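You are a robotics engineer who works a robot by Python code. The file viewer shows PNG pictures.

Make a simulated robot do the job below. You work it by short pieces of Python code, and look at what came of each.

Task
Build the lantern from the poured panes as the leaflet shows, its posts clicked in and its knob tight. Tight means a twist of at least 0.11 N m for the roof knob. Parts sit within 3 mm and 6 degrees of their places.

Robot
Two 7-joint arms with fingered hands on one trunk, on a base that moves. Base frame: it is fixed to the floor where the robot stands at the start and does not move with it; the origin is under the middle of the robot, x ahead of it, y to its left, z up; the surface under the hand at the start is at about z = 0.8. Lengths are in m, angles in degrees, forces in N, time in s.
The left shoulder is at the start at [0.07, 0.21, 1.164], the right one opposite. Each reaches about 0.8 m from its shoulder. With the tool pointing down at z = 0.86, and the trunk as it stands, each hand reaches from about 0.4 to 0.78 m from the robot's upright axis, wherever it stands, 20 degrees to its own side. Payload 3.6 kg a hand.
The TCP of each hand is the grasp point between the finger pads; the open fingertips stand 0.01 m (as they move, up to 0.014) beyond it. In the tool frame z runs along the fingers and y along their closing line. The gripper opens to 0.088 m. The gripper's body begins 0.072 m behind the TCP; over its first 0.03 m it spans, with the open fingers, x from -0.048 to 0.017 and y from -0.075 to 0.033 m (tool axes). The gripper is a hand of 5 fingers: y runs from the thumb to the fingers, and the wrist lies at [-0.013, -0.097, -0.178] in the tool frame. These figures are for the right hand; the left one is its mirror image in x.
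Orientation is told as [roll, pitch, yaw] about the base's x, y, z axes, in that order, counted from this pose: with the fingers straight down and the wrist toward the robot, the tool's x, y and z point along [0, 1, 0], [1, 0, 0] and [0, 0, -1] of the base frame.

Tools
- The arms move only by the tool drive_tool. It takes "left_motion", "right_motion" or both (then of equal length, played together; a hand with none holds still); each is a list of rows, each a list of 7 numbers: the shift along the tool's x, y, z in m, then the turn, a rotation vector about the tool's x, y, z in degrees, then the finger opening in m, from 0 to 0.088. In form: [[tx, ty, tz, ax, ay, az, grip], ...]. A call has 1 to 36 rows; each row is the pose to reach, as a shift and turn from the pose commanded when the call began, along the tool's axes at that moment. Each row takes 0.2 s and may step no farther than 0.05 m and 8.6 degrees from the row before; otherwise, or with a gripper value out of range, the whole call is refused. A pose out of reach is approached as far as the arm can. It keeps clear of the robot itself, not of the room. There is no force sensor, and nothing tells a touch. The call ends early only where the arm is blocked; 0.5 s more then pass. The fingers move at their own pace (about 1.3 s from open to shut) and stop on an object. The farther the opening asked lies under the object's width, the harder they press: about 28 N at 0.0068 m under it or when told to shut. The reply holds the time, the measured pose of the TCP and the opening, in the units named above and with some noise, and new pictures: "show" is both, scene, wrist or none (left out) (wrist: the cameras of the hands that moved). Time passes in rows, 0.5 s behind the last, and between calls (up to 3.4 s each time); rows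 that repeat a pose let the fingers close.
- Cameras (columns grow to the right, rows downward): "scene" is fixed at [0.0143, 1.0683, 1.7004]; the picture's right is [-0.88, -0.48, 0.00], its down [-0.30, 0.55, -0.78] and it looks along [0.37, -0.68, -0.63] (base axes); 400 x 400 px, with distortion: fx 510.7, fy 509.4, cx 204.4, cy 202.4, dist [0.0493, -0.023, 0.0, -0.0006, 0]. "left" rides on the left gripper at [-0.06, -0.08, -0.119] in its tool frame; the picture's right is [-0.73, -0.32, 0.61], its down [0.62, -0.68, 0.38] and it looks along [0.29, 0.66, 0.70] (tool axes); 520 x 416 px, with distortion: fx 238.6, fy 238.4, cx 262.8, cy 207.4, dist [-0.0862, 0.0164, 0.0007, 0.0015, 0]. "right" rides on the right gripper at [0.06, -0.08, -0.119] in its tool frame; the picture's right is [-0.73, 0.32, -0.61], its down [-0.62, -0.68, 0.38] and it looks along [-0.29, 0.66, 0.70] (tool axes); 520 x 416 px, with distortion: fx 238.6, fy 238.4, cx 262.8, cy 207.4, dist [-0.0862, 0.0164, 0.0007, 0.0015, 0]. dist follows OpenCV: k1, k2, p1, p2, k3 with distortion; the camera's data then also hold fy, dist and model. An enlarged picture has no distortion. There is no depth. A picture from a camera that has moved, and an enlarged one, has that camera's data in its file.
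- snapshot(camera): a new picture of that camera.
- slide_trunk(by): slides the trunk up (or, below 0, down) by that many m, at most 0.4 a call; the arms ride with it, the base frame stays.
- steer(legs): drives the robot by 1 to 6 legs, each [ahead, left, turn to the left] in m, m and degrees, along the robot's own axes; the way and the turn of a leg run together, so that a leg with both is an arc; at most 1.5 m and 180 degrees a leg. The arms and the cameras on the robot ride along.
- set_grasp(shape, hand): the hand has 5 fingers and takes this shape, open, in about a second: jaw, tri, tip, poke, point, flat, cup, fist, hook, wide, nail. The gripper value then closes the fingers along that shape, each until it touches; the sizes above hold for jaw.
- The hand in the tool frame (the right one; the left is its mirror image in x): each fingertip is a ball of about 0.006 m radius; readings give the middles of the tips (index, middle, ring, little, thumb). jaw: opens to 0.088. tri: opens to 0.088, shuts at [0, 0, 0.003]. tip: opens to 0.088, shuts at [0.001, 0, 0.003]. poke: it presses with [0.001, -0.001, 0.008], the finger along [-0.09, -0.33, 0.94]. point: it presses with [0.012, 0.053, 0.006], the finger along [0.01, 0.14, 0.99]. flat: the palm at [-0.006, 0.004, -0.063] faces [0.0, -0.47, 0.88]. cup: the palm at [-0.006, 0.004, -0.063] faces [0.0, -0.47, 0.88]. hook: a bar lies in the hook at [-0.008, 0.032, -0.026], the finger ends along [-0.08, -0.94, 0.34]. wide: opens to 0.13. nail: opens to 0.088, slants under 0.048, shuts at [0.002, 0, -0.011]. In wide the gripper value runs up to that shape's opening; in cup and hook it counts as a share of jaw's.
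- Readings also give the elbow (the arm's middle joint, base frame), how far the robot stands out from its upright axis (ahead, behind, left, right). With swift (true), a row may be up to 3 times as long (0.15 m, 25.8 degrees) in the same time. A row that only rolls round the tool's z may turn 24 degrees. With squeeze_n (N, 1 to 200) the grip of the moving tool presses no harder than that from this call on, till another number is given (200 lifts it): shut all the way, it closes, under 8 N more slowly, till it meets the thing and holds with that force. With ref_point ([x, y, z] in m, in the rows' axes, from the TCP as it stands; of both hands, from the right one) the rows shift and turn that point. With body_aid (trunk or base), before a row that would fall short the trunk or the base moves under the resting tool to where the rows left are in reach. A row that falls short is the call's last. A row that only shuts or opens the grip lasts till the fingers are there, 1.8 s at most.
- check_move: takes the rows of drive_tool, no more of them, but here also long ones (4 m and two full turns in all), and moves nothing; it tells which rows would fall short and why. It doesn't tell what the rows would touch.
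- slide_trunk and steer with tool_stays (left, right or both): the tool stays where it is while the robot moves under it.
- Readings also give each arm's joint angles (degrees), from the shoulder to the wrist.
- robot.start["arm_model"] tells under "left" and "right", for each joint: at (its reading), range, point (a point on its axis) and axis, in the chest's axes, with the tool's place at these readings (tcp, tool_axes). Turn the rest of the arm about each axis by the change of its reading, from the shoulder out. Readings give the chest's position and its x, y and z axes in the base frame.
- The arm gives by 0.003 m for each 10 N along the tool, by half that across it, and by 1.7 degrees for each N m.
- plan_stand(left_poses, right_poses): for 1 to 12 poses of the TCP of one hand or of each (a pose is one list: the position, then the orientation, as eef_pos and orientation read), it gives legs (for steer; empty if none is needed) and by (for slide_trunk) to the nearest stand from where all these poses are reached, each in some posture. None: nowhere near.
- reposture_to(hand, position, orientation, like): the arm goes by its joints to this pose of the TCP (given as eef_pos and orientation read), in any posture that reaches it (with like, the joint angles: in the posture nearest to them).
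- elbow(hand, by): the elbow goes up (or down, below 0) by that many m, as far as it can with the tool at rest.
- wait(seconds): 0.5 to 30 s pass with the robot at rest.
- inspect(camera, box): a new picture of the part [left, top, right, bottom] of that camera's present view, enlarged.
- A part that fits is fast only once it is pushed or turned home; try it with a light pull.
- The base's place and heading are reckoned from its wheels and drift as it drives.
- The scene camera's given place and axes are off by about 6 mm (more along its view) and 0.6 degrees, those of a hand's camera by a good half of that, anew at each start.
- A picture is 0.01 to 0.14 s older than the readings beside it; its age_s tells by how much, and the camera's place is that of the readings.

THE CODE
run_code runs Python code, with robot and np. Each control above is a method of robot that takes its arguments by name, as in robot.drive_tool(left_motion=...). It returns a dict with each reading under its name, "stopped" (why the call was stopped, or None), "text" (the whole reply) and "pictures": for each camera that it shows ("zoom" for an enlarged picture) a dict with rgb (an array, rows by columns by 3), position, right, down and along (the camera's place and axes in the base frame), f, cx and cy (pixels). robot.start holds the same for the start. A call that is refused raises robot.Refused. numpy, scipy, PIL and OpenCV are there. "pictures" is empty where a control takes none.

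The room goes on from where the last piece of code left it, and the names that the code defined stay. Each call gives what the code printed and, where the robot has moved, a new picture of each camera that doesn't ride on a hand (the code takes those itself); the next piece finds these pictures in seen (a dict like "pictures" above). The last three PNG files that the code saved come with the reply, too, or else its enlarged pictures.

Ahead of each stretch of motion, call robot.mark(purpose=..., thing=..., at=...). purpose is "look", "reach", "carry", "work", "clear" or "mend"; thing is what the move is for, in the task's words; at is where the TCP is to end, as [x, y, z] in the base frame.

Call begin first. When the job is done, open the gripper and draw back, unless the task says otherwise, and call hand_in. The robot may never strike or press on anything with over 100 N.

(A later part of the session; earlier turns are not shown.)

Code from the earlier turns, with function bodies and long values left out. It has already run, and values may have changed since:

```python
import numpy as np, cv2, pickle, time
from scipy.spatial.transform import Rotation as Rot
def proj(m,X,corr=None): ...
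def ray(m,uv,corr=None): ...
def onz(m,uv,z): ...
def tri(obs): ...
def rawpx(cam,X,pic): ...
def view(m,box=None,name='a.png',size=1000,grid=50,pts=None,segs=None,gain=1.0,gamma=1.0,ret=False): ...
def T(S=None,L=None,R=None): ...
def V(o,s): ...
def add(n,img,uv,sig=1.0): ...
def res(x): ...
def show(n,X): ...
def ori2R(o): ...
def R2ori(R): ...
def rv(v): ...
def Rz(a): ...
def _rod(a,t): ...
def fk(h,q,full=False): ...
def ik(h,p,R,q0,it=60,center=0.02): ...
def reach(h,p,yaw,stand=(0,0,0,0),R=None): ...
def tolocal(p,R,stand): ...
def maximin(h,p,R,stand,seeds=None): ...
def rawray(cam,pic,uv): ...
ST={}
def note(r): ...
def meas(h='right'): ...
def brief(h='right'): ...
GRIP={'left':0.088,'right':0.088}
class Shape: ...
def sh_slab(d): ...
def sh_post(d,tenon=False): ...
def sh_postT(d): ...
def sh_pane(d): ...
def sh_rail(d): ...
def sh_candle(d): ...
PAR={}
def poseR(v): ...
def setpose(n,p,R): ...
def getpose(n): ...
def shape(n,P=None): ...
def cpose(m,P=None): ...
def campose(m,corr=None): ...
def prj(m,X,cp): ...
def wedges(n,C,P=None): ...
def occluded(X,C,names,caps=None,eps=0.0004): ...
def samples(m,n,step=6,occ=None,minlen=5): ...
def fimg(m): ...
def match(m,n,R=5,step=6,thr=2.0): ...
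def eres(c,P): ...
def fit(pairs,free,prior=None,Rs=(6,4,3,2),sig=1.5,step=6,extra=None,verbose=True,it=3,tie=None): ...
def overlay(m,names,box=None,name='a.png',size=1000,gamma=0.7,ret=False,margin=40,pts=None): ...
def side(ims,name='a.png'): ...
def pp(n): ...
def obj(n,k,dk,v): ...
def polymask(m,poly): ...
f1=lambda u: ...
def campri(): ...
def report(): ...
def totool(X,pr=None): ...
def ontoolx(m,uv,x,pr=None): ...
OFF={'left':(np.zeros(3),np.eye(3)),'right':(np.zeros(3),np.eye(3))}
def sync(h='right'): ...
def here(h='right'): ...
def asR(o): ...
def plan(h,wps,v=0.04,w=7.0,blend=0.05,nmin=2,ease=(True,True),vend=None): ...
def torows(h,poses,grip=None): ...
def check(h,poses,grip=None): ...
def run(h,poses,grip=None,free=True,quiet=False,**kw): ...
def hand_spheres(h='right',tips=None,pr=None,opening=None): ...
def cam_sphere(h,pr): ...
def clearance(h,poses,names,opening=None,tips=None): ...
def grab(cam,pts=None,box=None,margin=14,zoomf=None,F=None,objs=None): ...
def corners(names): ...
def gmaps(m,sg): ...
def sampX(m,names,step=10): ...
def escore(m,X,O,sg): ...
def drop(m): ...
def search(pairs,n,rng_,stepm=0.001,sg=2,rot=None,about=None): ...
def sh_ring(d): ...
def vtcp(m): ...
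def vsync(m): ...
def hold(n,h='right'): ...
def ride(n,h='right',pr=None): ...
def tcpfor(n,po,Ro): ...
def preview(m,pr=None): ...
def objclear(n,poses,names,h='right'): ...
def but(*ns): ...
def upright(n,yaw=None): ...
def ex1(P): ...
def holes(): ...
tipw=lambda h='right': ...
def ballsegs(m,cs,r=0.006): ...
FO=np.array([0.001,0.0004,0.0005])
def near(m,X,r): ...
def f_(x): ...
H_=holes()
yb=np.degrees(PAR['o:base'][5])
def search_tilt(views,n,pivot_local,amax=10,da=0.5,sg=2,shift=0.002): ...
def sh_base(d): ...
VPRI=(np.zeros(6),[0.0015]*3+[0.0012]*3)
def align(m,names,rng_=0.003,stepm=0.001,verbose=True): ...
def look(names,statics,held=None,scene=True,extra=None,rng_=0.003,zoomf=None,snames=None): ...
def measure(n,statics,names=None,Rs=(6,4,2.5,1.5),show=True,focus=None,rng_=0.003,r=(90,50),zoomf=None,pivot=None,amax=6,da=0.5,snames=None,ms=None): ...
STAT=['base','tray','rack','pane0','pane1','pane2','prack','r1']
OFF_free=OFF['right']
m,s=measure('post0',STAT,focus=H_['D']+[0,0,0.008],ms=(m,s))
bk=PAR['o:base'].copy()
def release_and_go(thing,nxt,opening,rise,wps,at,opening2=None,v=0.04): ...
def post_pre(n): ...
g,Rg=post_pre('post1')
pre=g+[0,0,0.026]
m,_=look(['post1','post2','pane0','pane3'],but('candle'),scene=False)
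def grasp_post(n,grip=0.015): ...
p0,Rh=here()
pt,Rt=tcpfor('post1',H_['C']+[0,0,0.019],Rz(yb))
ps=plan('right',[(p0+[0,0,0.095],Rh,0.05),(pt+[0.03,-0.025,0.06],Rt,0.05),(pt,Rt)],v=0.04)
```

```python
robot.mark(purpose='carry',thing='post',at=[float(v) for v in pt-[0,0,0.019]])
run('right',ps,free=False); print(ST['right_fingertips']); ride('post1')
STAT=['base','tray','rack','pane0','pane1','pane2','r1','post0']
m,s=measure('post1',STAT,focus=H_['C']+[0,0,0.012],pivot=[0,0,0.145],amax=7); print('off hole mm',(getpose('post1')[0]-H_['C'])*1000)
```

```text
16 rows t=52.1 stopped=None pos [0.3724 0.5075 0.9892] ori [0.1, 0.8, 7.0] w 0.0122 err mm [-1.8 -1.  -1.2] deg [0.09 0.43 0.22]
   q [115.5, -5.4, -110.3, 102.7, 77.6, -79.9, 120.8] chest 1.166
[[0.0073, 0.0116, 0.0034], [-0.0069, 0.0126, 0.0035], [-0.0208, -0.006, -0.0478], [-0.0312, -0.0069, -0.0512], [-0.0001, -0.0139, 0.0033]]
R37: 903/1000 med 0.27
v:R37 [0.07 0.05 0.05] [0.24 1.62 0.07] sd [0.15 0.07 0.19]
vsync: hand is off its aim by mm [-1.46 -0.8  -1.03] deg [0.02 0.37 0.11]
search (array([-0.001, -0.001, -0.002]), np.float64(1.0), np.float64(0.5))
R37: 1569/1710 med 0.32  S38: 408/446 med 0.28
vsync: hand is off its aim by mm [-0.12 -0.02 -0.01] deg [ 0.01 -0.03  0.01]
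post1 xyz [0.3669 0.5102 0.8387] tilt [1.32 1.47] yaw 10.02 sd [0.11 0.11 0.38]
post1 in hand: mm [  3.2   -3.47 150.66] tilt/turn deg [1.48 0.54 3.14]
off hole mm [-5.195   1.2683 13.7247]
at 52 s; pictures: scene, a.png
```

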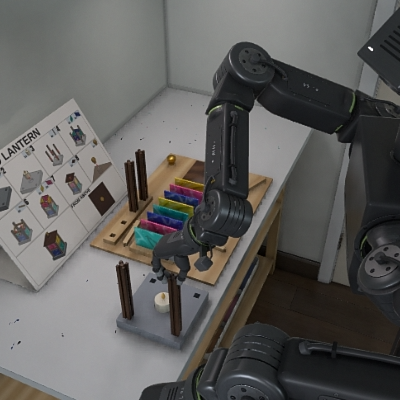

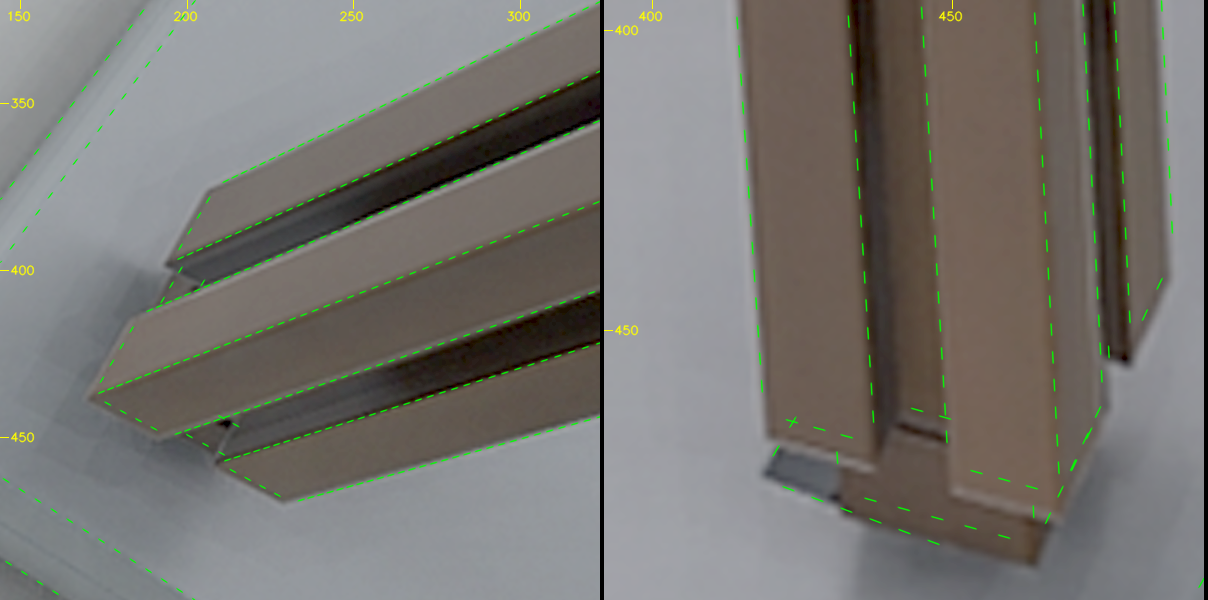

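```python
PAR['o:post1'][2]-=0.0025
m,s=measure('post1',STAT,focus=H_['C']+[0,0,0.012],ms=(m,s),Rs=(4,3,2)); print('off hole mm',(getpose('post1')[0]-H_['C'])*1000)
def fingers_pic(n,m,name='b.png'):
    z1=grab('right',tipw()[[0,1,4]],margin=25,zoomf=6); PAR['v:'+z1['id']]=PAR['v:'+m['id']].copy(); z2=grab('scene',tipw()[[0,1,4]],margin=18)
    side([overlay(z1,[n],size=650,ret=True,box=near(z1,here()[0],260),gamma=0.5),overlay(z2,[n],size=650,ret=True,box=near(z2,here()[0]+[0,0,0.01],110),gamma=0.5)],name)
fingers_pic('post1',m)
```

```text
R37: 1588/1706 med 0.32  S38: 441/450 med 0.29
vsync: hand is off its aim by mm [-0.03  0.01 -0.05] deg [-0.01 -0.01  0.  ]
post1 xyz [0.367  0.5102 0.8365] tilt [1.28 1.41] yaw 10.13 sd [0.08 0.09 0.22]
post1 in hand: mm [  3.19  -3.39 152.85] tilt/turn deg [1.45 0.5  3.24]
off hole mm [-5.1475  1.2491 11.4804]
at 52 s; pictures: a.png, b.png
```

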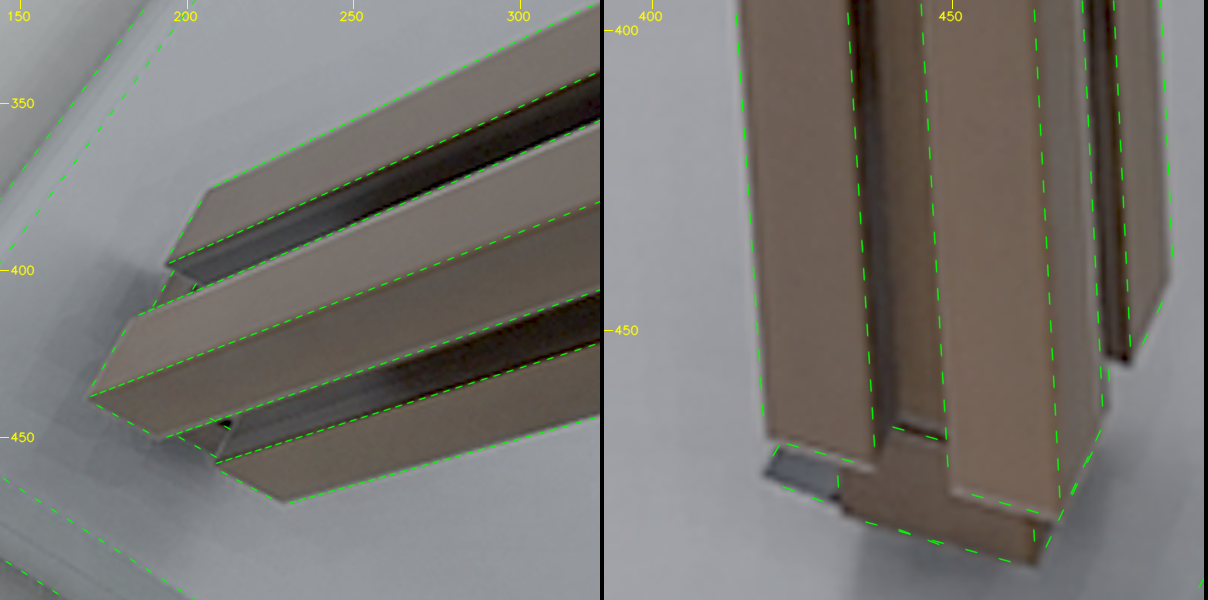

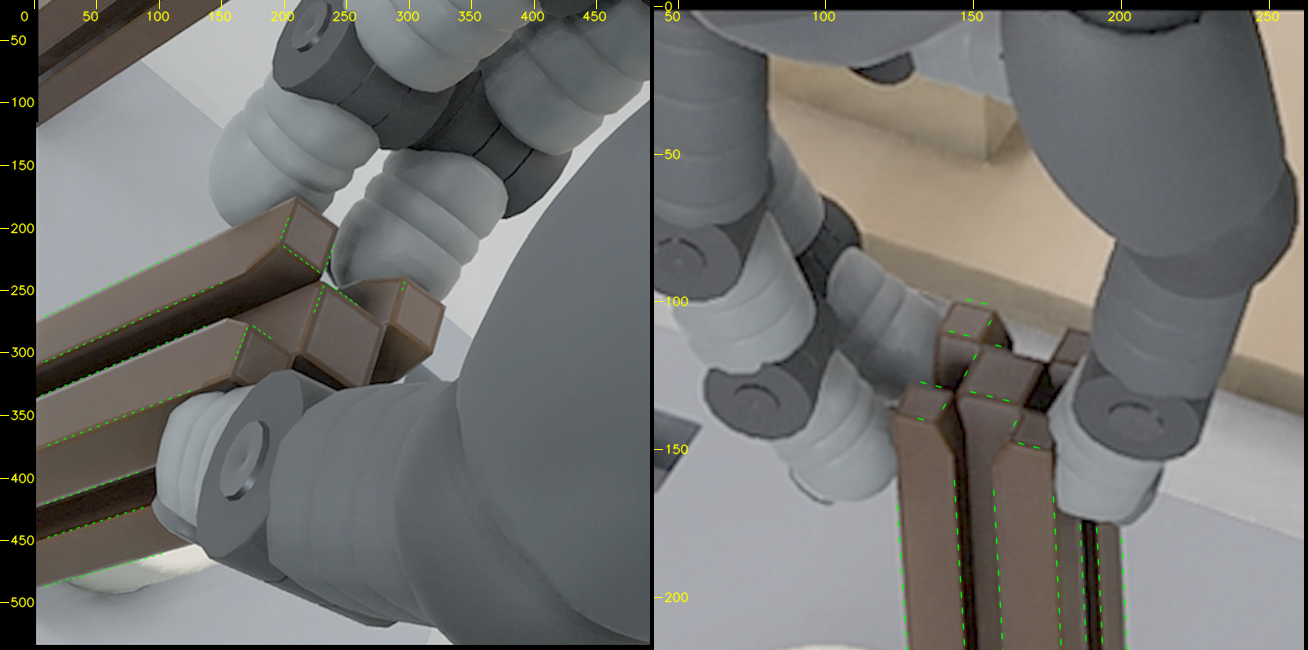

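```python
p0,Rh=here(); pt,Rt=tcpfor('post1',H_['C']+[0,0,0.014],Rz(yb))
robot.mark(purpose='carry',thing='post',at=[float(v) for v in pt-[0,0,0.014]])
ps=[(p0+[0,0,0.0028],Rh),(pt,Rt)]
print(check('right',ps+[(pt-[0,0,0.02],Rt)])[:200])
run('right',ps,free=False); print(ST['right_fingertips']); ride('post1')
m,s=measure('post1',STAT,focus=H_['C']+[0,0,0.012],pivot=[0,0,0.145],amax=3); print('off hole mm',(getpose('post1')[0]-H_['C'])*1000)
```

```text
every row is in reach
right fingertips at the last pose, as now bent (base frame): [[0.386, 0.518, 0.969], [0.388, 0.503, 0.97], [0.369, 0.49, 1.021], [0.369, 0.48, 1.025], [0.361, 0.509, 0.969]]
2 rows t=53.0 stopped=None pos [0.3743 0.5103 0.9922] ori [-1.3, -0.7, 1.8] w 0.0117 err mm [0.2 0.6 0.3] deg [ 0.14 -0.16 -0.38]
   q [118.2, -9.0, -112.0, 99.4, 82.1, -81.2, 123.3] chest 1.164
[[0.0081, 0.0115, 0.0038], [-0.0071, 0.0116, 0.0032], [-0.0208, -0.006, -0.0478], [-0.0312, -0.0069, -0.0512], [-0.0001, -0.0139, 0.0033]]
R41: 878/933 med 0.28
v:R41 [0.13 0.08 0.06] [-1.63 -0.1  -0.01] sd [0.16 0.08 0.19]
vsync: hand is off its aim by mm [0.09 0.98 0.47] deg [ 0.04 -0.   -0.24]
search (array([0., 0., 0.]), np.float64(1.0), np.float64(0.0))
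R41: 1578/1654 med 0.31  S42: 440/443 med 0.32
vsync: hand is off its aim by mm [-0.21 -0.03 -0.02] deg [ 0.01 -0.05  0.02]
post1 xyz [0.3712 0.5127 0.8392] tilt [1.03 0.38] yaw 3.63 sd [0.1  0.11 0.24]
post1 in hand: mm [  5.86  -4.28 153.08] tilt/turn deg [2.44 0.9  1.67]
off hole mm [-0.9618  3.703  14.1525]
at 53 s; pictures: scene, a.png
```

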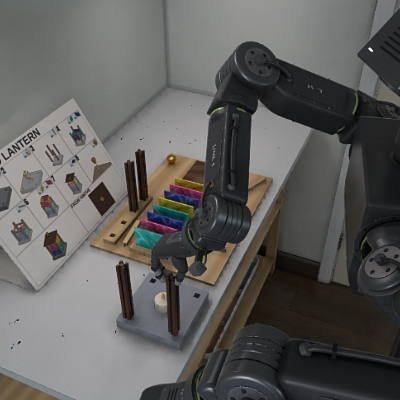

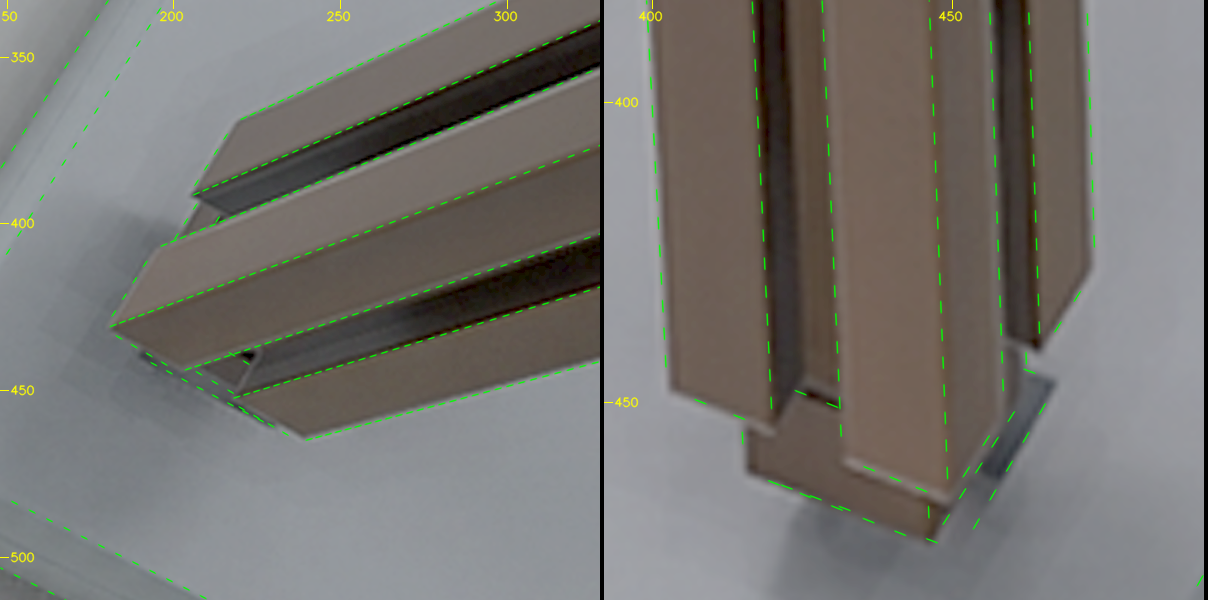

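```python
def enter_post(n,hole,lead=(0,0),depth=0.0058,keep_tilt=False):
    v=PAR['o:'+n]; Ro=(rv([v[3],v[4],0]) if keep_tilt else np.eye(3))@Rz(yb); h0=v[2]-hole[2]
    pa,Rt=tcpfor(n,hole+[lead[0],lead[1],max(0.0138,h0-0.003)],Ro); pe,_=tcpfor(n,hole+[lead[0],lead[1],depth],Ro)
    robot.mark(purpose='carry',thing='post',at=[float(x) for x in pe-[0,0,depth]])
    zs=[pa[2]-0.0005]+list(np.linspace(pa[2],pe[2],int(np.ceil((pa[2]-pe[2])/0.003))+1)[1:])
    ps=[(pa,Rt)]+[(np.r_[pa[:2],z],Rt) for z in zs]
    c=check('right',ps); assert c.startswith('every'),c
    run('right',ps,free=False); ride(n); print(ST['right_fingertips'])
    m,s=measure(n,STAT,focus=hole+[0,0,0.008],pivot=[0,0,0.145],amax=2); print('off hole mm',(getpose(n)[0]-hole)*1000); return m,s
m,s=enter_post('post1',H_['C'],lead=(0.0002,-0.0004),keep_tilt=True)
```

```text
5 rows t=54.5 stopped=None pos [0.3758 0.5044 0.9842] ori [-1.3, -0.7, 3.9] w 0.0117 err mm [ 0.7 -2.2  0.2] deg [ 0.08 -0.07  0.15]
   q [117.6, -8.0, -112.9, 101.2, 80.2, -79.9, 123.1] chest 1.164
[[0.008, 0.0103, 0.0044], [-0.0071, 0.0116, 0.0032], [-0.0208, -0.006, -0.0478], [-0.0312, -0.0069, -0.0512], [0.0006, -0.0131, 0.0015]]
R43: 899/961 med 0.27
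v:R43 [0.02 0.1  0.  ] [-0.78 -0.71 -0.86] sd [0.15 0.07 0.17]
vsync: hand is off its aim by mm [ 0.69 -1.33  0.83] deg [-0.05  0.05  0.13]
search (array([0.   , 0.   , 0.002]), np.float64(0.0), np.float64(-0.5))
R43: 1603/1694 med 0.31  S44: 425/433 med 0.26
vsync: hand is off its aim by mm [ 0.01 -0.03  0.05] deg [0.01 0.01 0.01]
post1 xyz [0.3742 0.5077 0.836 ] tilt [ 1.02 -0.28] yaw 7.49 sd [0.08 0.09 0.22]
post1 in hand: mm [  6.28  -2.84 148.78] tilt/turn deg [2.42 0.14 3.6 ]
off hole mm [ 2.0824 -1.2558 10.9775]
at 54 s; pictures: scene, a.png
```

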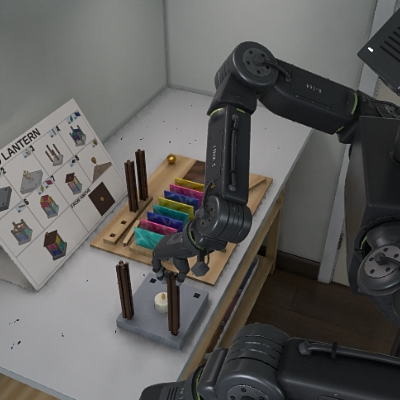

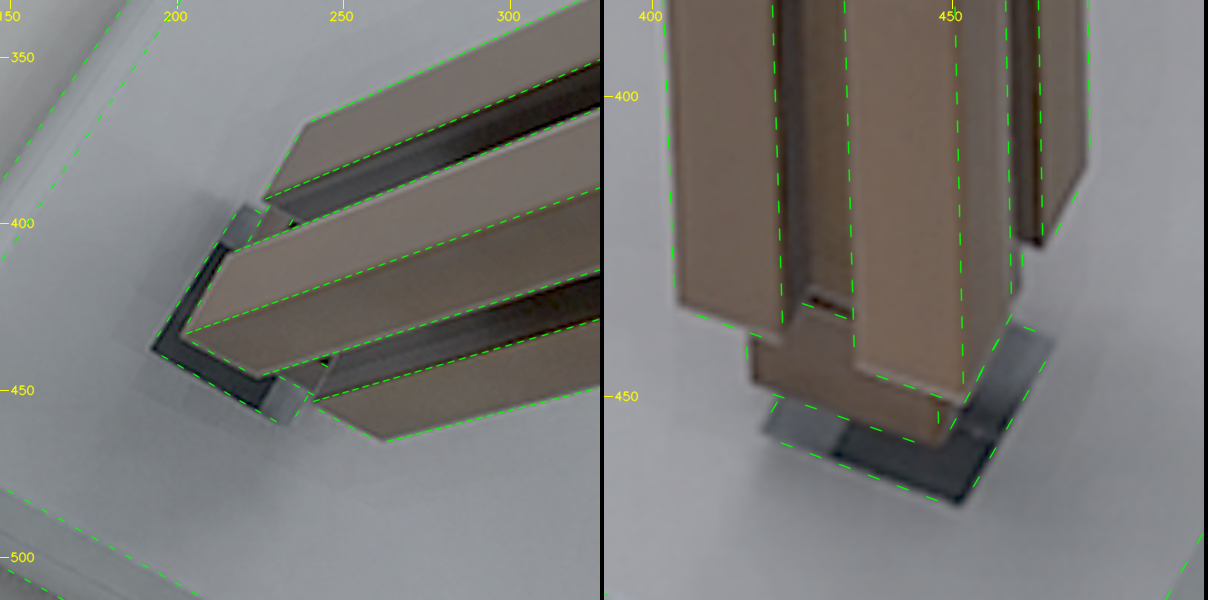

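```python
def hover_post(n,hole,h=0.0128,rise=0.0,keep_tilt=True):
    v=PAR['o:'+n]; Ro=(rv([v[3],v[4],0]) if keep_tilt else np.eye(3))@Rz(yb)
    p0,Rh=here(); pa,Rt=tcpfor(n,hole+[0,0,h],Ro)
    ps=([(p0+[0,0,rise],Rh)] if rise else [((p0+pa)/2,rv(0.5*Rot.from_matrix(Rt@Rh.T).as_rotvec())@Rh)])+[(pa,Rt)]
    c=check('right',ps); assert c.startswith('every'),c
    run('right',ps,free=False); ride(n)
    m,s=measure(n,STAT,focus=hole+[0,0,0.008],pivot=[0,0,0.145],amax=2); print('off hole mm',(getpose(n)[0]-hole)*1000); return m,s
robot.mark(purpose='mend',thing='post',at=[float(v) for v in here()[0]+[-0.002,0.001,0.003]])
m,s=hover_post('post1',H_['C'],h=0.0143,rise=0.003)
```

```text
2 rows t=55.3 stopped=None pos [0.3751 0.5062 0.9875] ori [-1.5, -0.6, 1.9] w 0.0109 err mm [ 1.4 -0.2 -0.7] deg [-0.09 -0.08  0.08]
   q [117.7, -8.7, -112.3, 100.2, 81.6, -81.3, 123.9] chest 1.163
R45: 876/941 med 0.29
v:R45 [0.05 0.13 0.06] [-1.67 -0.19  0.14] sd [0.15 0.07 0.18]
vsync: hand is off its aim by mm [ 0.3   0.26 -0.48] deg [-0.13  0.02  0.06]
search (array([-0.001,  0.   ,  0.   ]), np.float64(0.5), np.float64(-0.5))
R45: 1570/1660 med 0.31  S46: 434/437 med 0.27
vsync: hand is off its aim by mm [-0.06 -0.03  0.01] deg [ 0.   -0.01  0.02]
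post1 xyz [0.3722 0.5097 0.8388] tilt [ 1.27 -0.34] yaw 5.53 sd [0.09 0.1  0.24]
post1 in hand: mm [  7.11  -2.91 148.83] tilt/turn deg [2.79 0.03 3.63]
off hole mm [ 0.1191  0.709  13.7621]
at 55 s; pictures: scene, a.png
```

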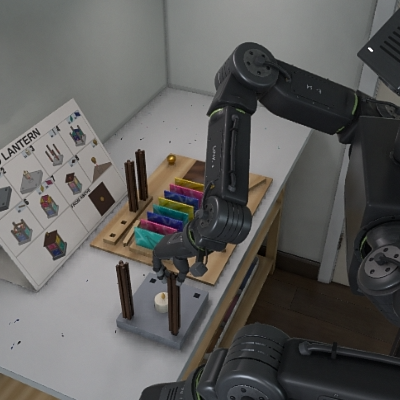

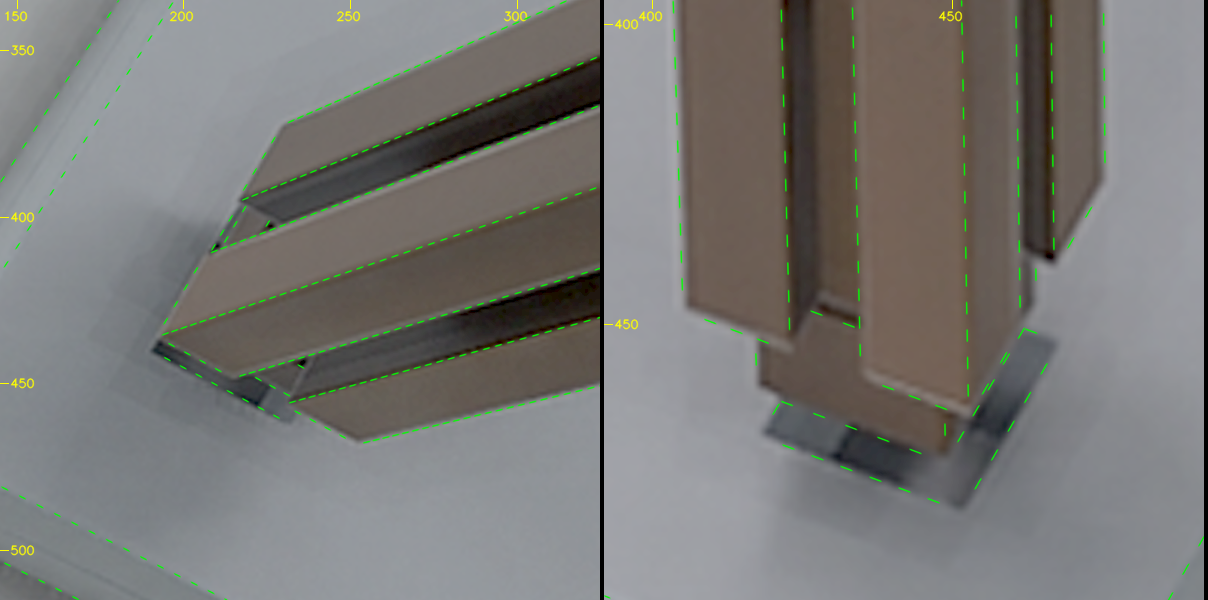

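```python
m,s=enter_post('post1',H_['C'],lead=(0,0.0003),keep_tilt=True)
```

```text
5 rows t=56.7 stopped=None pos [0.3756 0.5071 0.9781] ori [-1.5, -0.6, 1.9] w 0.0109 err mm [ 1.8  0.9 -1.7] deg [ 0.04 -0.09  0.12]
   q [116.8, -9.1, -113.0, 100.2, 80.7, -80.9, 124.7] chest 1.164
[[0.008, 0.0103, 0.0044], [-0.0071, 0.0116, 0.0032], [-0.0208, -0.006, -0.0478], [-0.0312, -0.0069, -0.0512], [0.0002, -0.0142, 0.0025]]
R47: 889/952 med 0.29
v:R47 [0.1  0.11 0.01] [-1.01 -0.48  0.46] sd [0.14 0.07 0.18]
vsync: hand is off its aim by mm [ 0.02  0.42 -0.34] deg [0.   0.02 0.09]
search (array([ 0.001, -0.001, -0.002]), np.float64(0.0), np.float64(0.0))
R47: 1568/1654 med 0.32  S48: 409/410 med 0.28
vsync: hand is off its aim by mm [-0.08 -0.01 -0.03] deg [-0.   -0.02  0.01]
post1 xyz [0.3722 0.5091 0.8303] tilt [ 1.07 -0.4 ] yaw 5.49 sd [0.09 0.11 0.25]
post1 in hand: mm [  6.55  -2.75 148.95] tilt/turn deg [ 2.59 -0.01  3.6 ]
off hole mm [0.1211 0.1704 5.329 ]
at 57 s; pictures: scene, a.png
```

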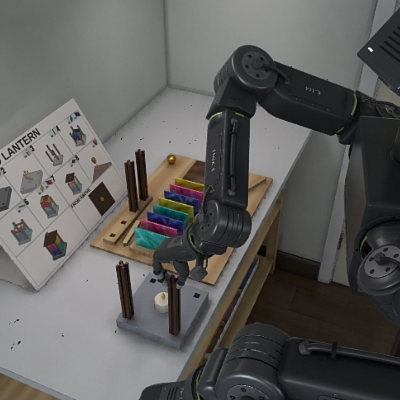

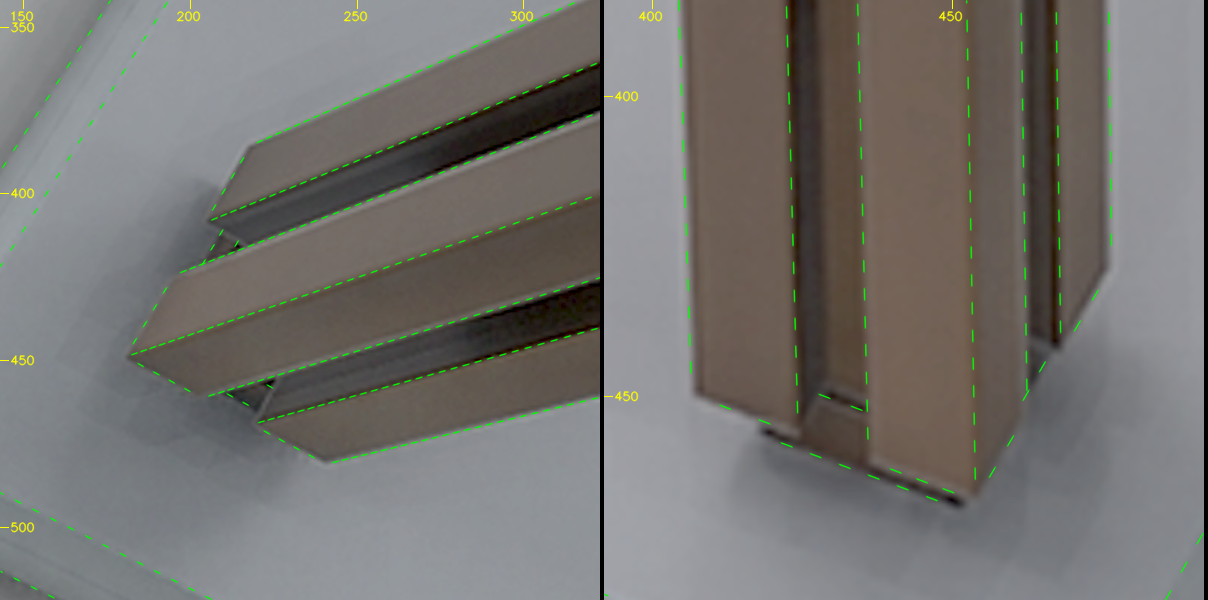

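```python
def press_post(n,hole,over=0.010,grip=0.011):
    global OFF_free,P_press
    p0,Rh=here(); OFF_free=OFF['right']; po,Ro=getpose(n); togo=po[2]-hole[2]-0.0006
    dxy=np.r_[hole[:2]-(po+Ro[:,2]*0.147)[:2],0]; tot=togo+over; k=int(np.ceil(tot/0.003)); ds=np.linspace(0,tot,k+1)[1:]
    ps=[(p0+dxy*min(1,(i+1)/2)-[0,0,d],Rh) for i,d in enumerate(ds)]; gs=[GRIP['right'] if d<togo+0.002 else grip for d in ds]
    c=check('right',ps); assert c.startswith('every'),c
    robot.mark(purpose='work',thing='post',at=[float(x) for x in p0+dxy-[0,0,togo]])
    run('right',ps,gs,free=False); print(ST['right_fingertips']); P_press=(ps[-1][0],Rh)
    m,s=look([n,'base','pane0'],STAT,snames=[n,'base']); give=here()[0][2]-P_press[0][2]
    setpose(n,hole+[0,0,0.001],Rz(yb))
    m,s=measure(n,STAT,focus=hole+[0,0,0.008],ms=(m,s)); print('off hole mm',(getpose(n)[0]-hole)*1000,'arm gave mm',give*1000); OFF['right']=OFF_free; return give
def pull_post(n,hole,give,extra=0.004):
    p,Rh=P_press; up=give*1.9+extra
    robot.mark(purpose='work',thing='post',at=[float(x) for x in p+[0,0,up]])
    run('right',[(p+[0,0,up*u],Rh) for u in (0.35,0.7,1)],free=False)
    m,s=look([n,'base','pane0'],STAT,snames=[n,'base']); give=here()[0][2]-(p[2]+up)
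    m,s=measure(n,STAT,focus=hole+[0,0,0.008],ms=(m,s)); print('off hole mm',(getpose(n)[0]-hole)*1000,'arm gave mm',give*1000); OFF['right']=OFF_free
gv=press_post('post1',H_['C'])
```

```text
5 rows t=58.1 stopped=None pos [0.3758 0.5092 0.9647] ori [-1.5, -0.6, 1.9] w 0.0105 err mm [1.1 0.  0. ] deg [ 0.03 -0.09  0.02]
   q [115.1, -10.1, -114.3, 99.3, 79.3, -80.3, 125.5] chest 1.164
[[0.008, 0.0103, 0.0044], [-0.0071, 0.0116, 0.0032], [-0.0208, -0.006, -0.0478], [-0.0312, -0.0069, -0.0512], [0.0002, -0.0142, 0.0025]]
R49: 917/979 med 0.30
v:R49 [ 0.14  0.06 -0.03] [-0.41 -0.47  0.51] sd [0.13 0.06 0.17]
vsync: hand is off its aim by mm [0.02 0.16 0.67] deg [0.01 0.03 0.02]
R49: 1624/1709 med 0.32  S50: 385/387 med 0.27
vsync: hand is off its aim by mm [-0.07  0.02 -0.08] deg [-0.01 -0.03  0.  ]
post1 xyz [0.3722 0.5092 0.8266] tilt [ 0.04 -0.12] yaw 5.18 sd [0.09 0.1  0.25]
post1 in hand: mm [  3.63  -3.64 138.62] tilt/turn deg [1.58 0.35 3.29]
off hole mm [0.1082 0.2403 1.5935] arm gave mm 0.6724864520732954
at 58 s; pictures: scene, a.png
```

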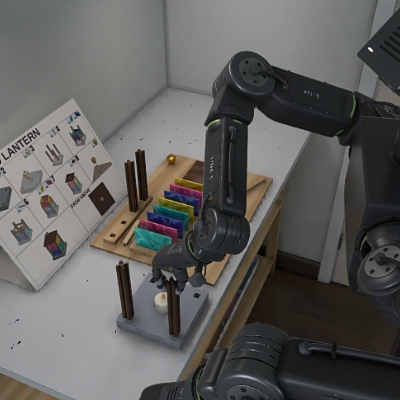

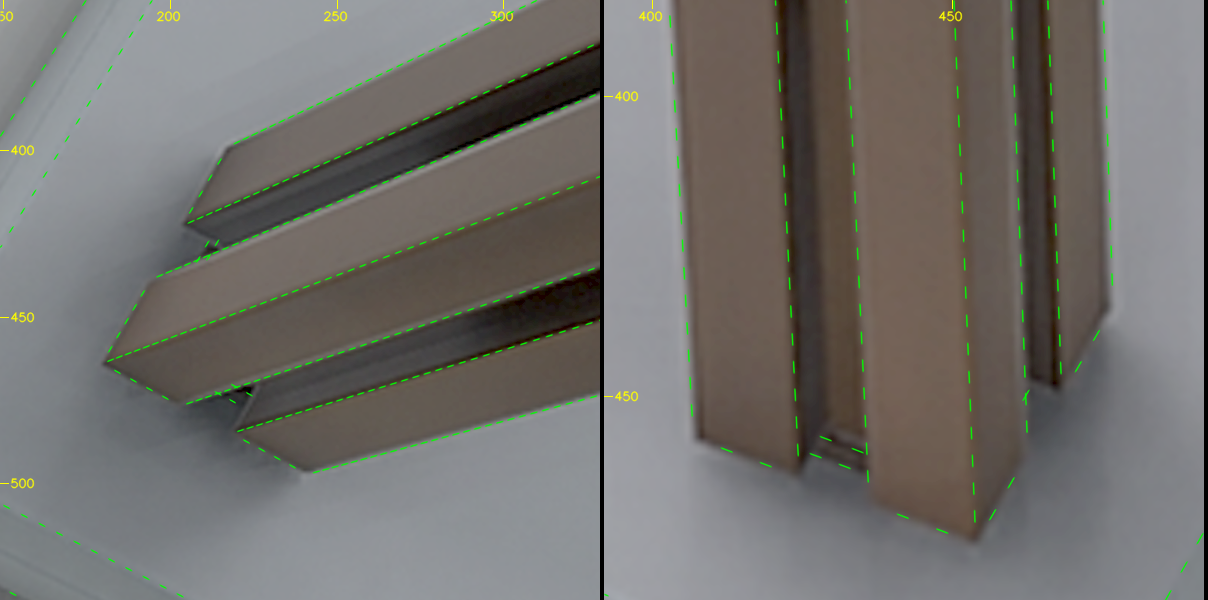

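```python
def press_more(n,hole,d,grip):
    global P_press
    p,Rh=P_press; k=int(np.ceil(d/0.0025)); ps=[(p,Rh)]+[(p-[0,0,x],Rh) for x in np.linspace(0,d,k+1)[1:]]
    robot.mark(purpose='work',thing='post',at=[float(x) for x in ps[-1][0]])
    run('right',ps,grip,free=False); print(ST['right_fingertips']); P_press=(ps[-1][0],Rh)
    m,s=look([n,'base','pane0'],STAT,snames=[n,'base']); give=here()[0][2]-P_press[0][2]
    m,s=measure(n,STAT,focus=hole+[0,0,0.008],ms=(m,s)); print('off hole mm',(getpose(n)[0]-hole)*1000,'arm gave mm',give*1000); OFF['right']=OFF_free
    fingers_pic(n,m); return give
gv=press_more('post1',H_['C'],0.007,0.005)
```

```text
4 rows t=59.7 stopped=None pos [0.3744 0.5096 0.9616] ori [-1.2, -0.6, 2.0] w 0.0094 err mm [-0.3  0.4  3.9] deg [ 0.33 -0.08  0.12]
   q [114.6, -10.3, -114.6, 99.2, 78.7, -80.0, 125.9] chest 1.164
[[0.0071, 0.008, 0.0026], [-0.0078, 0.0106, 0.0031], [-0.0214, -0.0049, -0.0537], [-0.0316, -0.0045, -0.0585], [-0.002, -0.0096, 0.0019]]
R51: 914/977 med 0.31
v:R51 [0.11 0.11 0.04] [-1.32 -0.71 -0.45] sd [0.13 0.06 0.17]
vsync: hand is off its aim by mm [-0.48  0.56  4.27] deg [ 0.17 -0.11  0.1 ]
R51: 1631/1713 med 0.34  S52: 384/386 med 0.26
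vsync: hand is off its aim by mm [-0.04  0.   -0.05] deg [-0.   -0.02  0.  ]
post1 xyz [0.3719 0.509  0.8255] tilt [0.57 0.56] yaw 0.78 sd [0.09 0.09 0.24]
post1 in hand: mm [  2.58  -3.75 136.37] tilt/turn deg [ 1.94  1.21 -1.18]
off hole mm [-0.1683  0.0325  0.493 ] arm gave mm 4.26795816990333
at 60 s; pictures: scene, a.png, b.png
```

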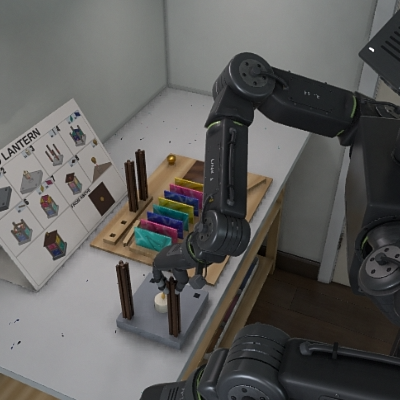

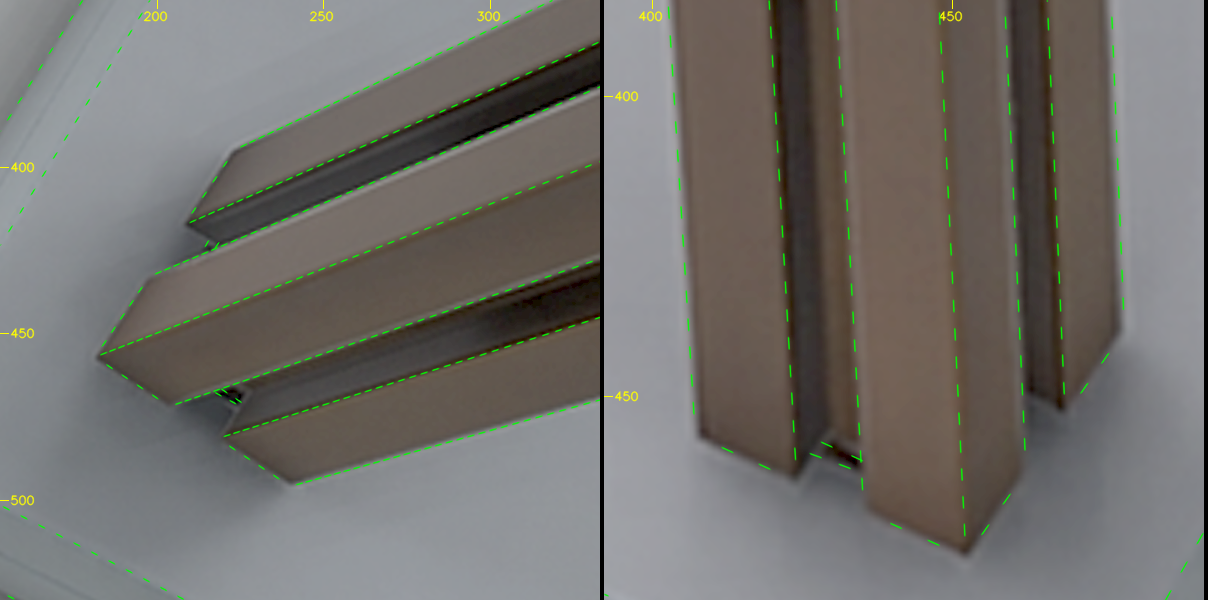

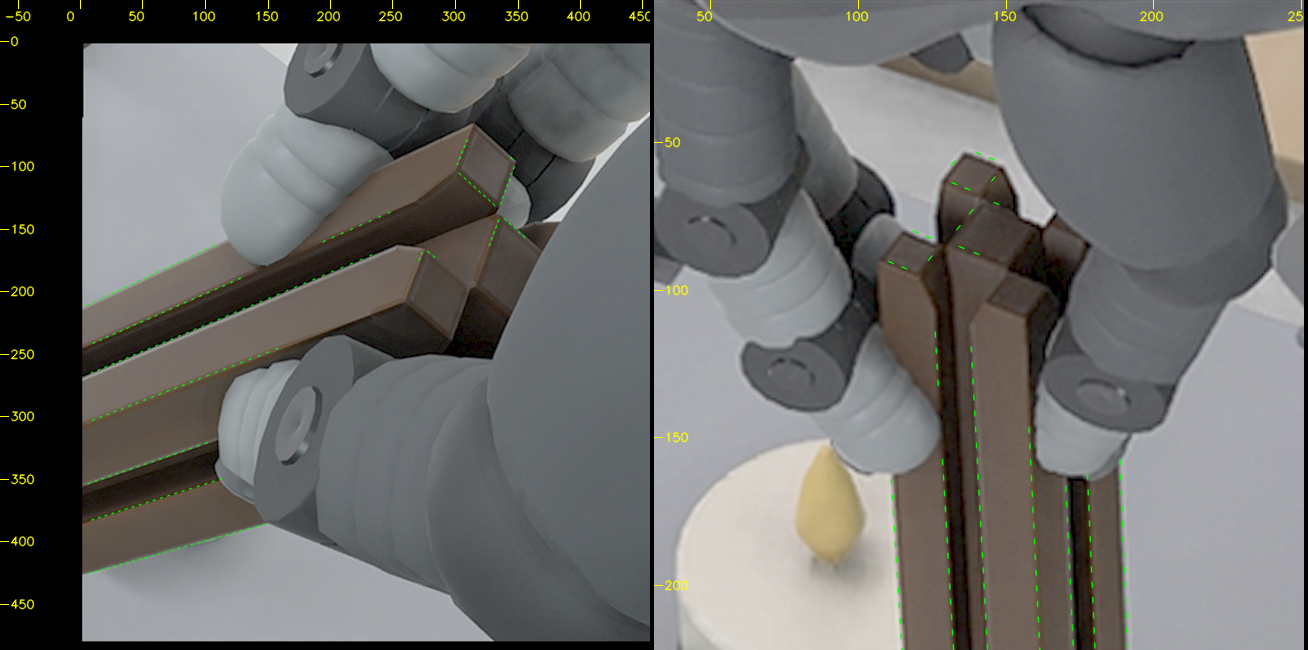

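```python
def pull_post(n,hole,up,grip=None,dyaw=0):
    global P_pull
    p,Rh=P_press
    robot.mark(purpose='work',thing='post',at=[float(x) for x in p+[0,0,up]])
    run('right',[(p+[0,0,up*u],Rz(dyaw*u)@Rh) for u in (0.35,0.7,1)],grip,free=False); print(ST['right_fingertips'])
    m,s=look([n,'base','pane0'],STAT,snames=[n,'base']); give=here()[0][2]-(p[2]+up)
    PAR['o:'+n][5]=(PAR['o:'+n][5]+np.radians(yb))/2
    print(search([m,s],n,[0.001,0.001,0.004],0.0005,sg=1))
    m,s=measure(n,STAT,focus=hole+[0,0,0.008],ms=(m,s)); print('off hole mm',(getpose(n)[0]-hole)*1000,'arm gave mm',give*1000); OFF['right']=OFF_free; return m,s
m,s=pull_post('post1',H_['C'],0.0105,grip=0.010)
fingers_pic('post1',m)
```

```text
3 rows t=60.9 stopped=None pos [0.375  0.5088 0.9662] ori [-1.4, -0.7, 2.0] w 0.0103 err mm [ 0.3 -0.4 -2. ] deg [ 0.14 -0.19  0.12]
   q [115.1, -10.0, -114.0, 99.5, 79.2, -80.6, 125.7] chest 1.165
[[0.0073, 0.009, 0.0027], [-0.0077, 0.0102, 0.004], [-0.0214, -0.0049, -0.0537], [-0.0316, -0.0045, -0.0585], [-0.0012, -0.0143, 0.0028]]
R55: 789/947 med 0.39
v:R55 [-0.05  0.   -0.16] [ 0.12  1.09 -0.19] sd [0.15 0.07 0.19]
vsync: hand is off its aim by mm [ 0.28  0.99 -1.99] deg [ 0.02 -0.14 -0.3 ]
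[-0.001   0.0005 -0.0005]
R55: 1420/1711 med 0.36  S56: 382/407 med 0.29
vsync: hand is off its aim by mm [-0.4  -0.13 -0.03] deg [ 0.01 -0.09  0.1 ]
post1 xyz [0.3698 0.5098 0.8272] tilt [0.17 0.1 ] yaw -0.01 sd [0.15 0.15 0.31]
post1 in hand: mm [  3.51  -6.52 138.85] tilt/turn deg [ 1.66  0.87 -1.68]
off hole mm [-2.302   0.8031  2.2048] arm gave mm -1.9941202540225689
at 61 s; pictures: scene, a.png, b.png
```

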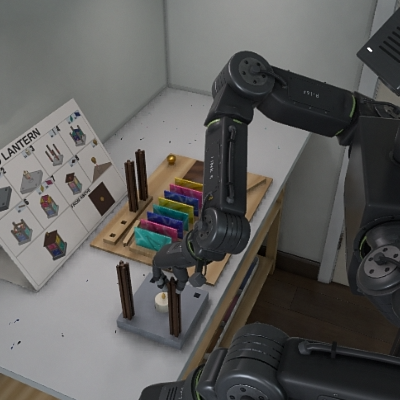

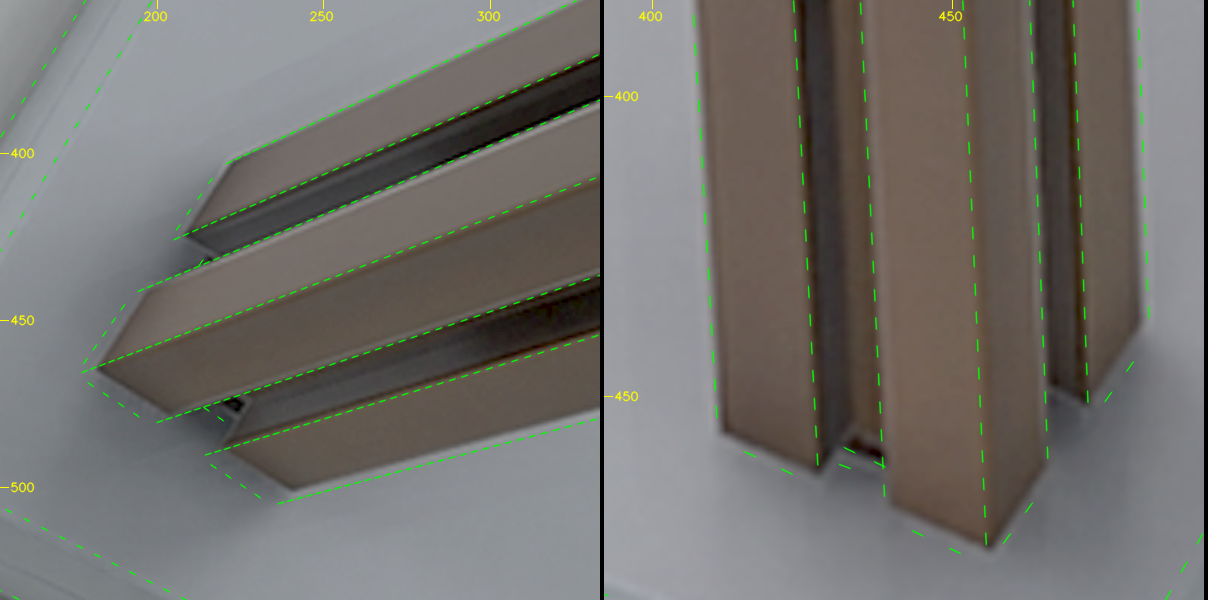

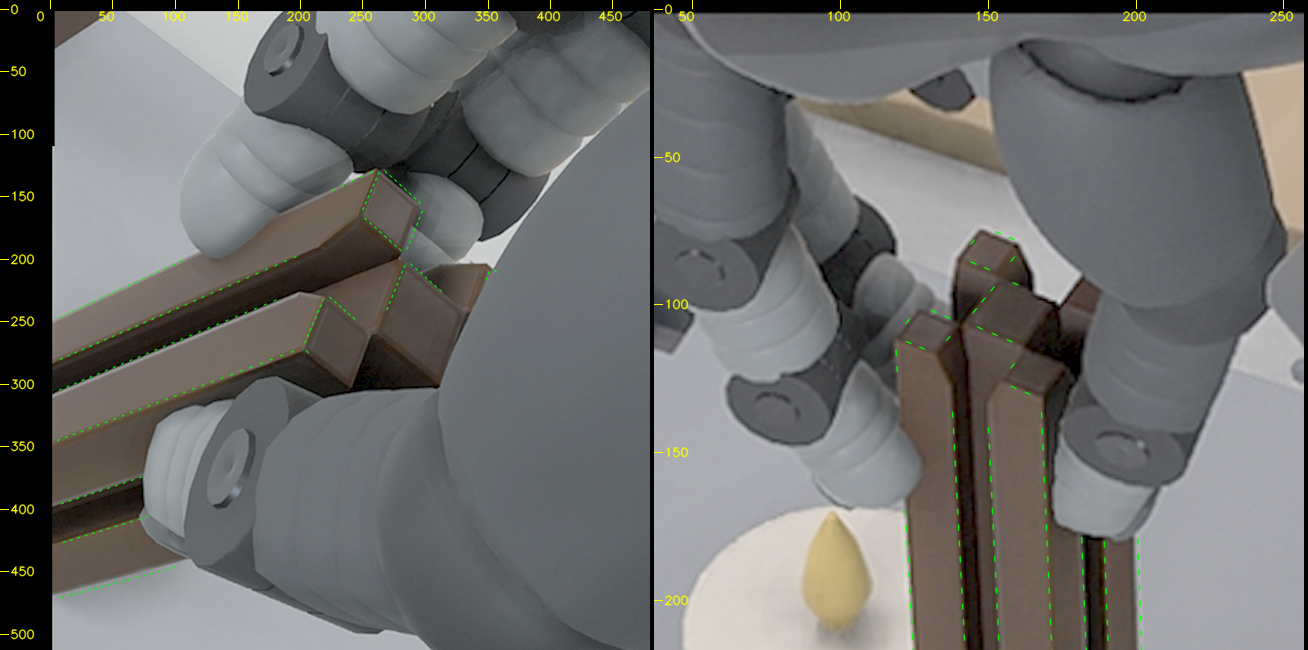

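```python
FIX=['tray','rack','pane0','pane1','pane2','pane3','r1','r2','prack']
m2=grab('right',corners(['base','post0','post1','pane2','r1'])); s2=grab('scene',corners(['base','post0','post1']))
align(m2,FIX)
bk=PAR['o:base'].copy()
fit([(m2,'base'),(s2,'base')],{'o:base':range(6)},Rs=(8,5,3,2)); print(pp('base'),(PAR['o:base']-bk)[:3]*1000)
for n in ('post0','post1'):
    fit([(m2,n),(s2,n)],{'o:'+n:range(6)},Rs=(5,3,2)); print(pp(n))
print(holes())
side([overlay(m2,['base','post0','post1'],size=750,ret=True),overlay(s2,['base','post0','post1'],size=750,ret=True)])
```

```text
R59: 409/465 med 0.23
v:R59 [-0.03  0.02  0.13] [-0.52  0.48 -0.12] sd [0.28 0.29 0.46]
R59: 379/430 med 0.19  S60: 253/358 med 0.42
base xyz [0.4317 0.4588 0.8248] tilt [-0.05 -0.2 ] yaw 5.90 [-0.3486 -0.5686 -0.2543]
R59: 527/530 med 0.18  S60: 380/381 med 0.34
post0 xyz [0.4802 0.5197 0.826 ] tilt [0.09 0.04] yaw 5.88
R59: 448/454 med 0.30  S60: 327/329 med 0.28
post1 xyz [0.371  0.5083 0.8258] tilt [0.05 0.04] yaw 1.31
{'A': array([0.4921, 0.4098, 0.825 ]), 'B': array([0.3827, 0.3984, 0.8246]), 'C': array([0.3714, 0.5079, 0.8245]), 'D': array([0.4808, 0.5192, 0.8249])}
at 61 s; pictures: a.png
```

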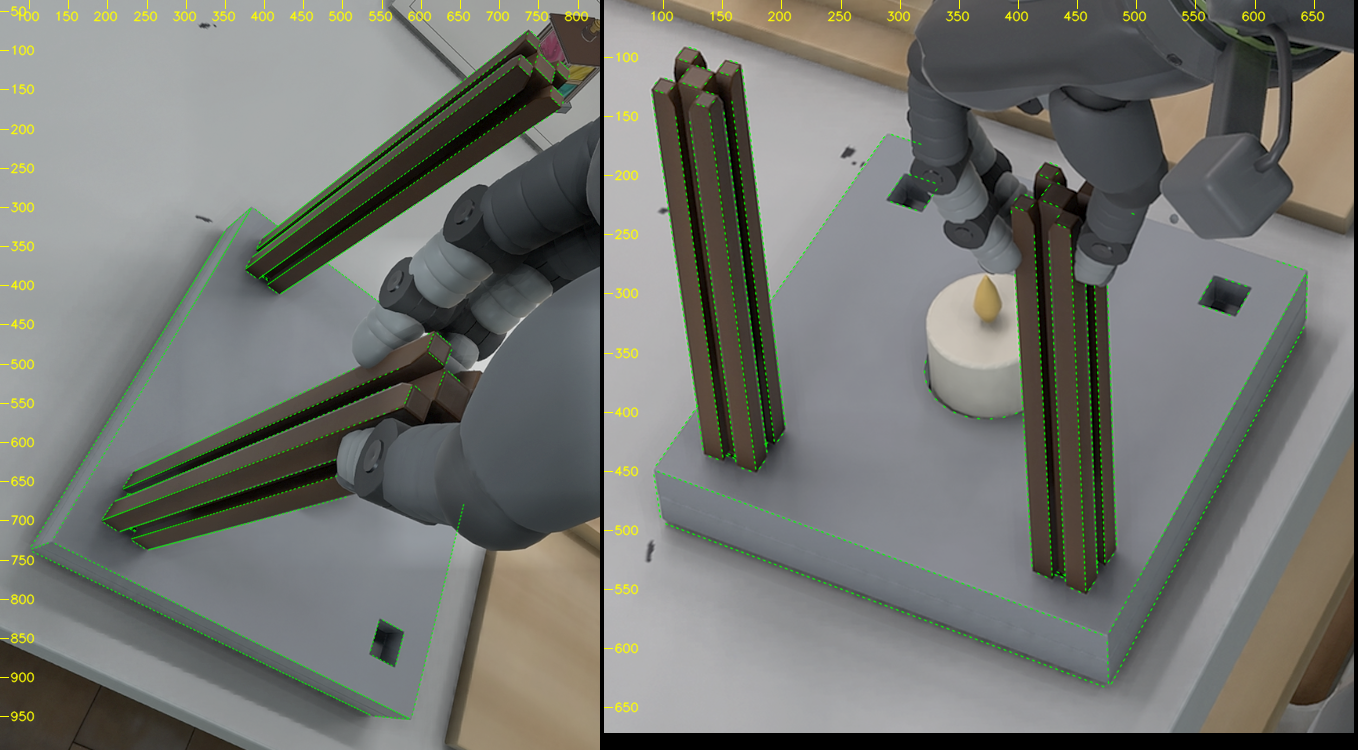

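```python
p,Rh=P_press; pn=p+[0,0,0.0105]
robot.mark(purpose='clear',thing='post',at=[float(x) for x in pn])
run('right',[(pn,Rh)],0.034,free=False)
def lantern_fit(views,parts,Rs=(4,2.5,1.5),hv=None):
    """base as a rigid planar body, each part with its own pose"""
    PAR['o:base'][2:5]=[0.825,0,0]
    fr={'o:base':[0,1,5]}; pr={}
    for n in parts: fr['o:'+n]=range(6)
    pairs=[(m,n) for m in views for n in ['base']+parts]
    for m in views:
        if m['cam']!='scene':
            k='v:'+m['id']; fr[k]=range(6); pr[k]=VPRI; pairs+=[(m,n) for n in FIX if n not in parts]
    fit(pairs,fr,pr,Rs=Rs,it=2)
    pb,Rb=getpose('base'); print(pp('base'))
    for n in parts:
        p,R=getpose(n); print('  ',n,'on base mm',np.round((p-pb)@Rb*1000,1),'tilt',np.round(np.degrees(Rb.T@np.r_[PAR['o:'+n][3:5],0])[:2],2),'yaw %.2f'%np.degrees(PAR['o:'+n][5]-PAR['o:base'][5]))
m2=grab('right',corners(['base','post0','post1','pane2','r1'])); s2=grab('scene',corners(['base','post0','post1']))
align(m2,FIX+['post0']); lantern_fit([m2,s2],['post0','post1']); vsync(m2)
overlay(s2,['base','post0','post1'],size=900)
```

```text
1 rows t=61.9 stopped=None pos [0.3755 0.509  0.9688] ori [-1.4, -0.6, 2.0] w 0.0331 err mm [ 0.8 -0.2  0.6] deg [ 0.13 -0.09  0.12]
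   q [115.2, -9.9, -113.8, 99.3, 79.4, -80.7, 125.3] chest 1.165
R61: 923/991 med 0.20
v:R61 [ 0.18  0.06 -0.01] [-1.76 -0.37 -0.65] sd [0.19 0.05 0.12]
R61: 1759/1882 med 0.26  S62: 941/1082 med 0.31
base xyz [0.4316 0.4589 0.825 ] tilt [0. 0.] yaw 5.91
   post0 on base mm [54.5 55.4  1. ] tilt [0.08 0.03] yaw -0.01
   post1 on base mm [-55.2  55.2   0.7] tilt [0.11 0.05] yaw -4.66
vsync: hand is off its aim by mm [-0.38  0.69  0.19] deg [0.01 0.01 0.02]
at 62 s; pictures: scene, a.png
```

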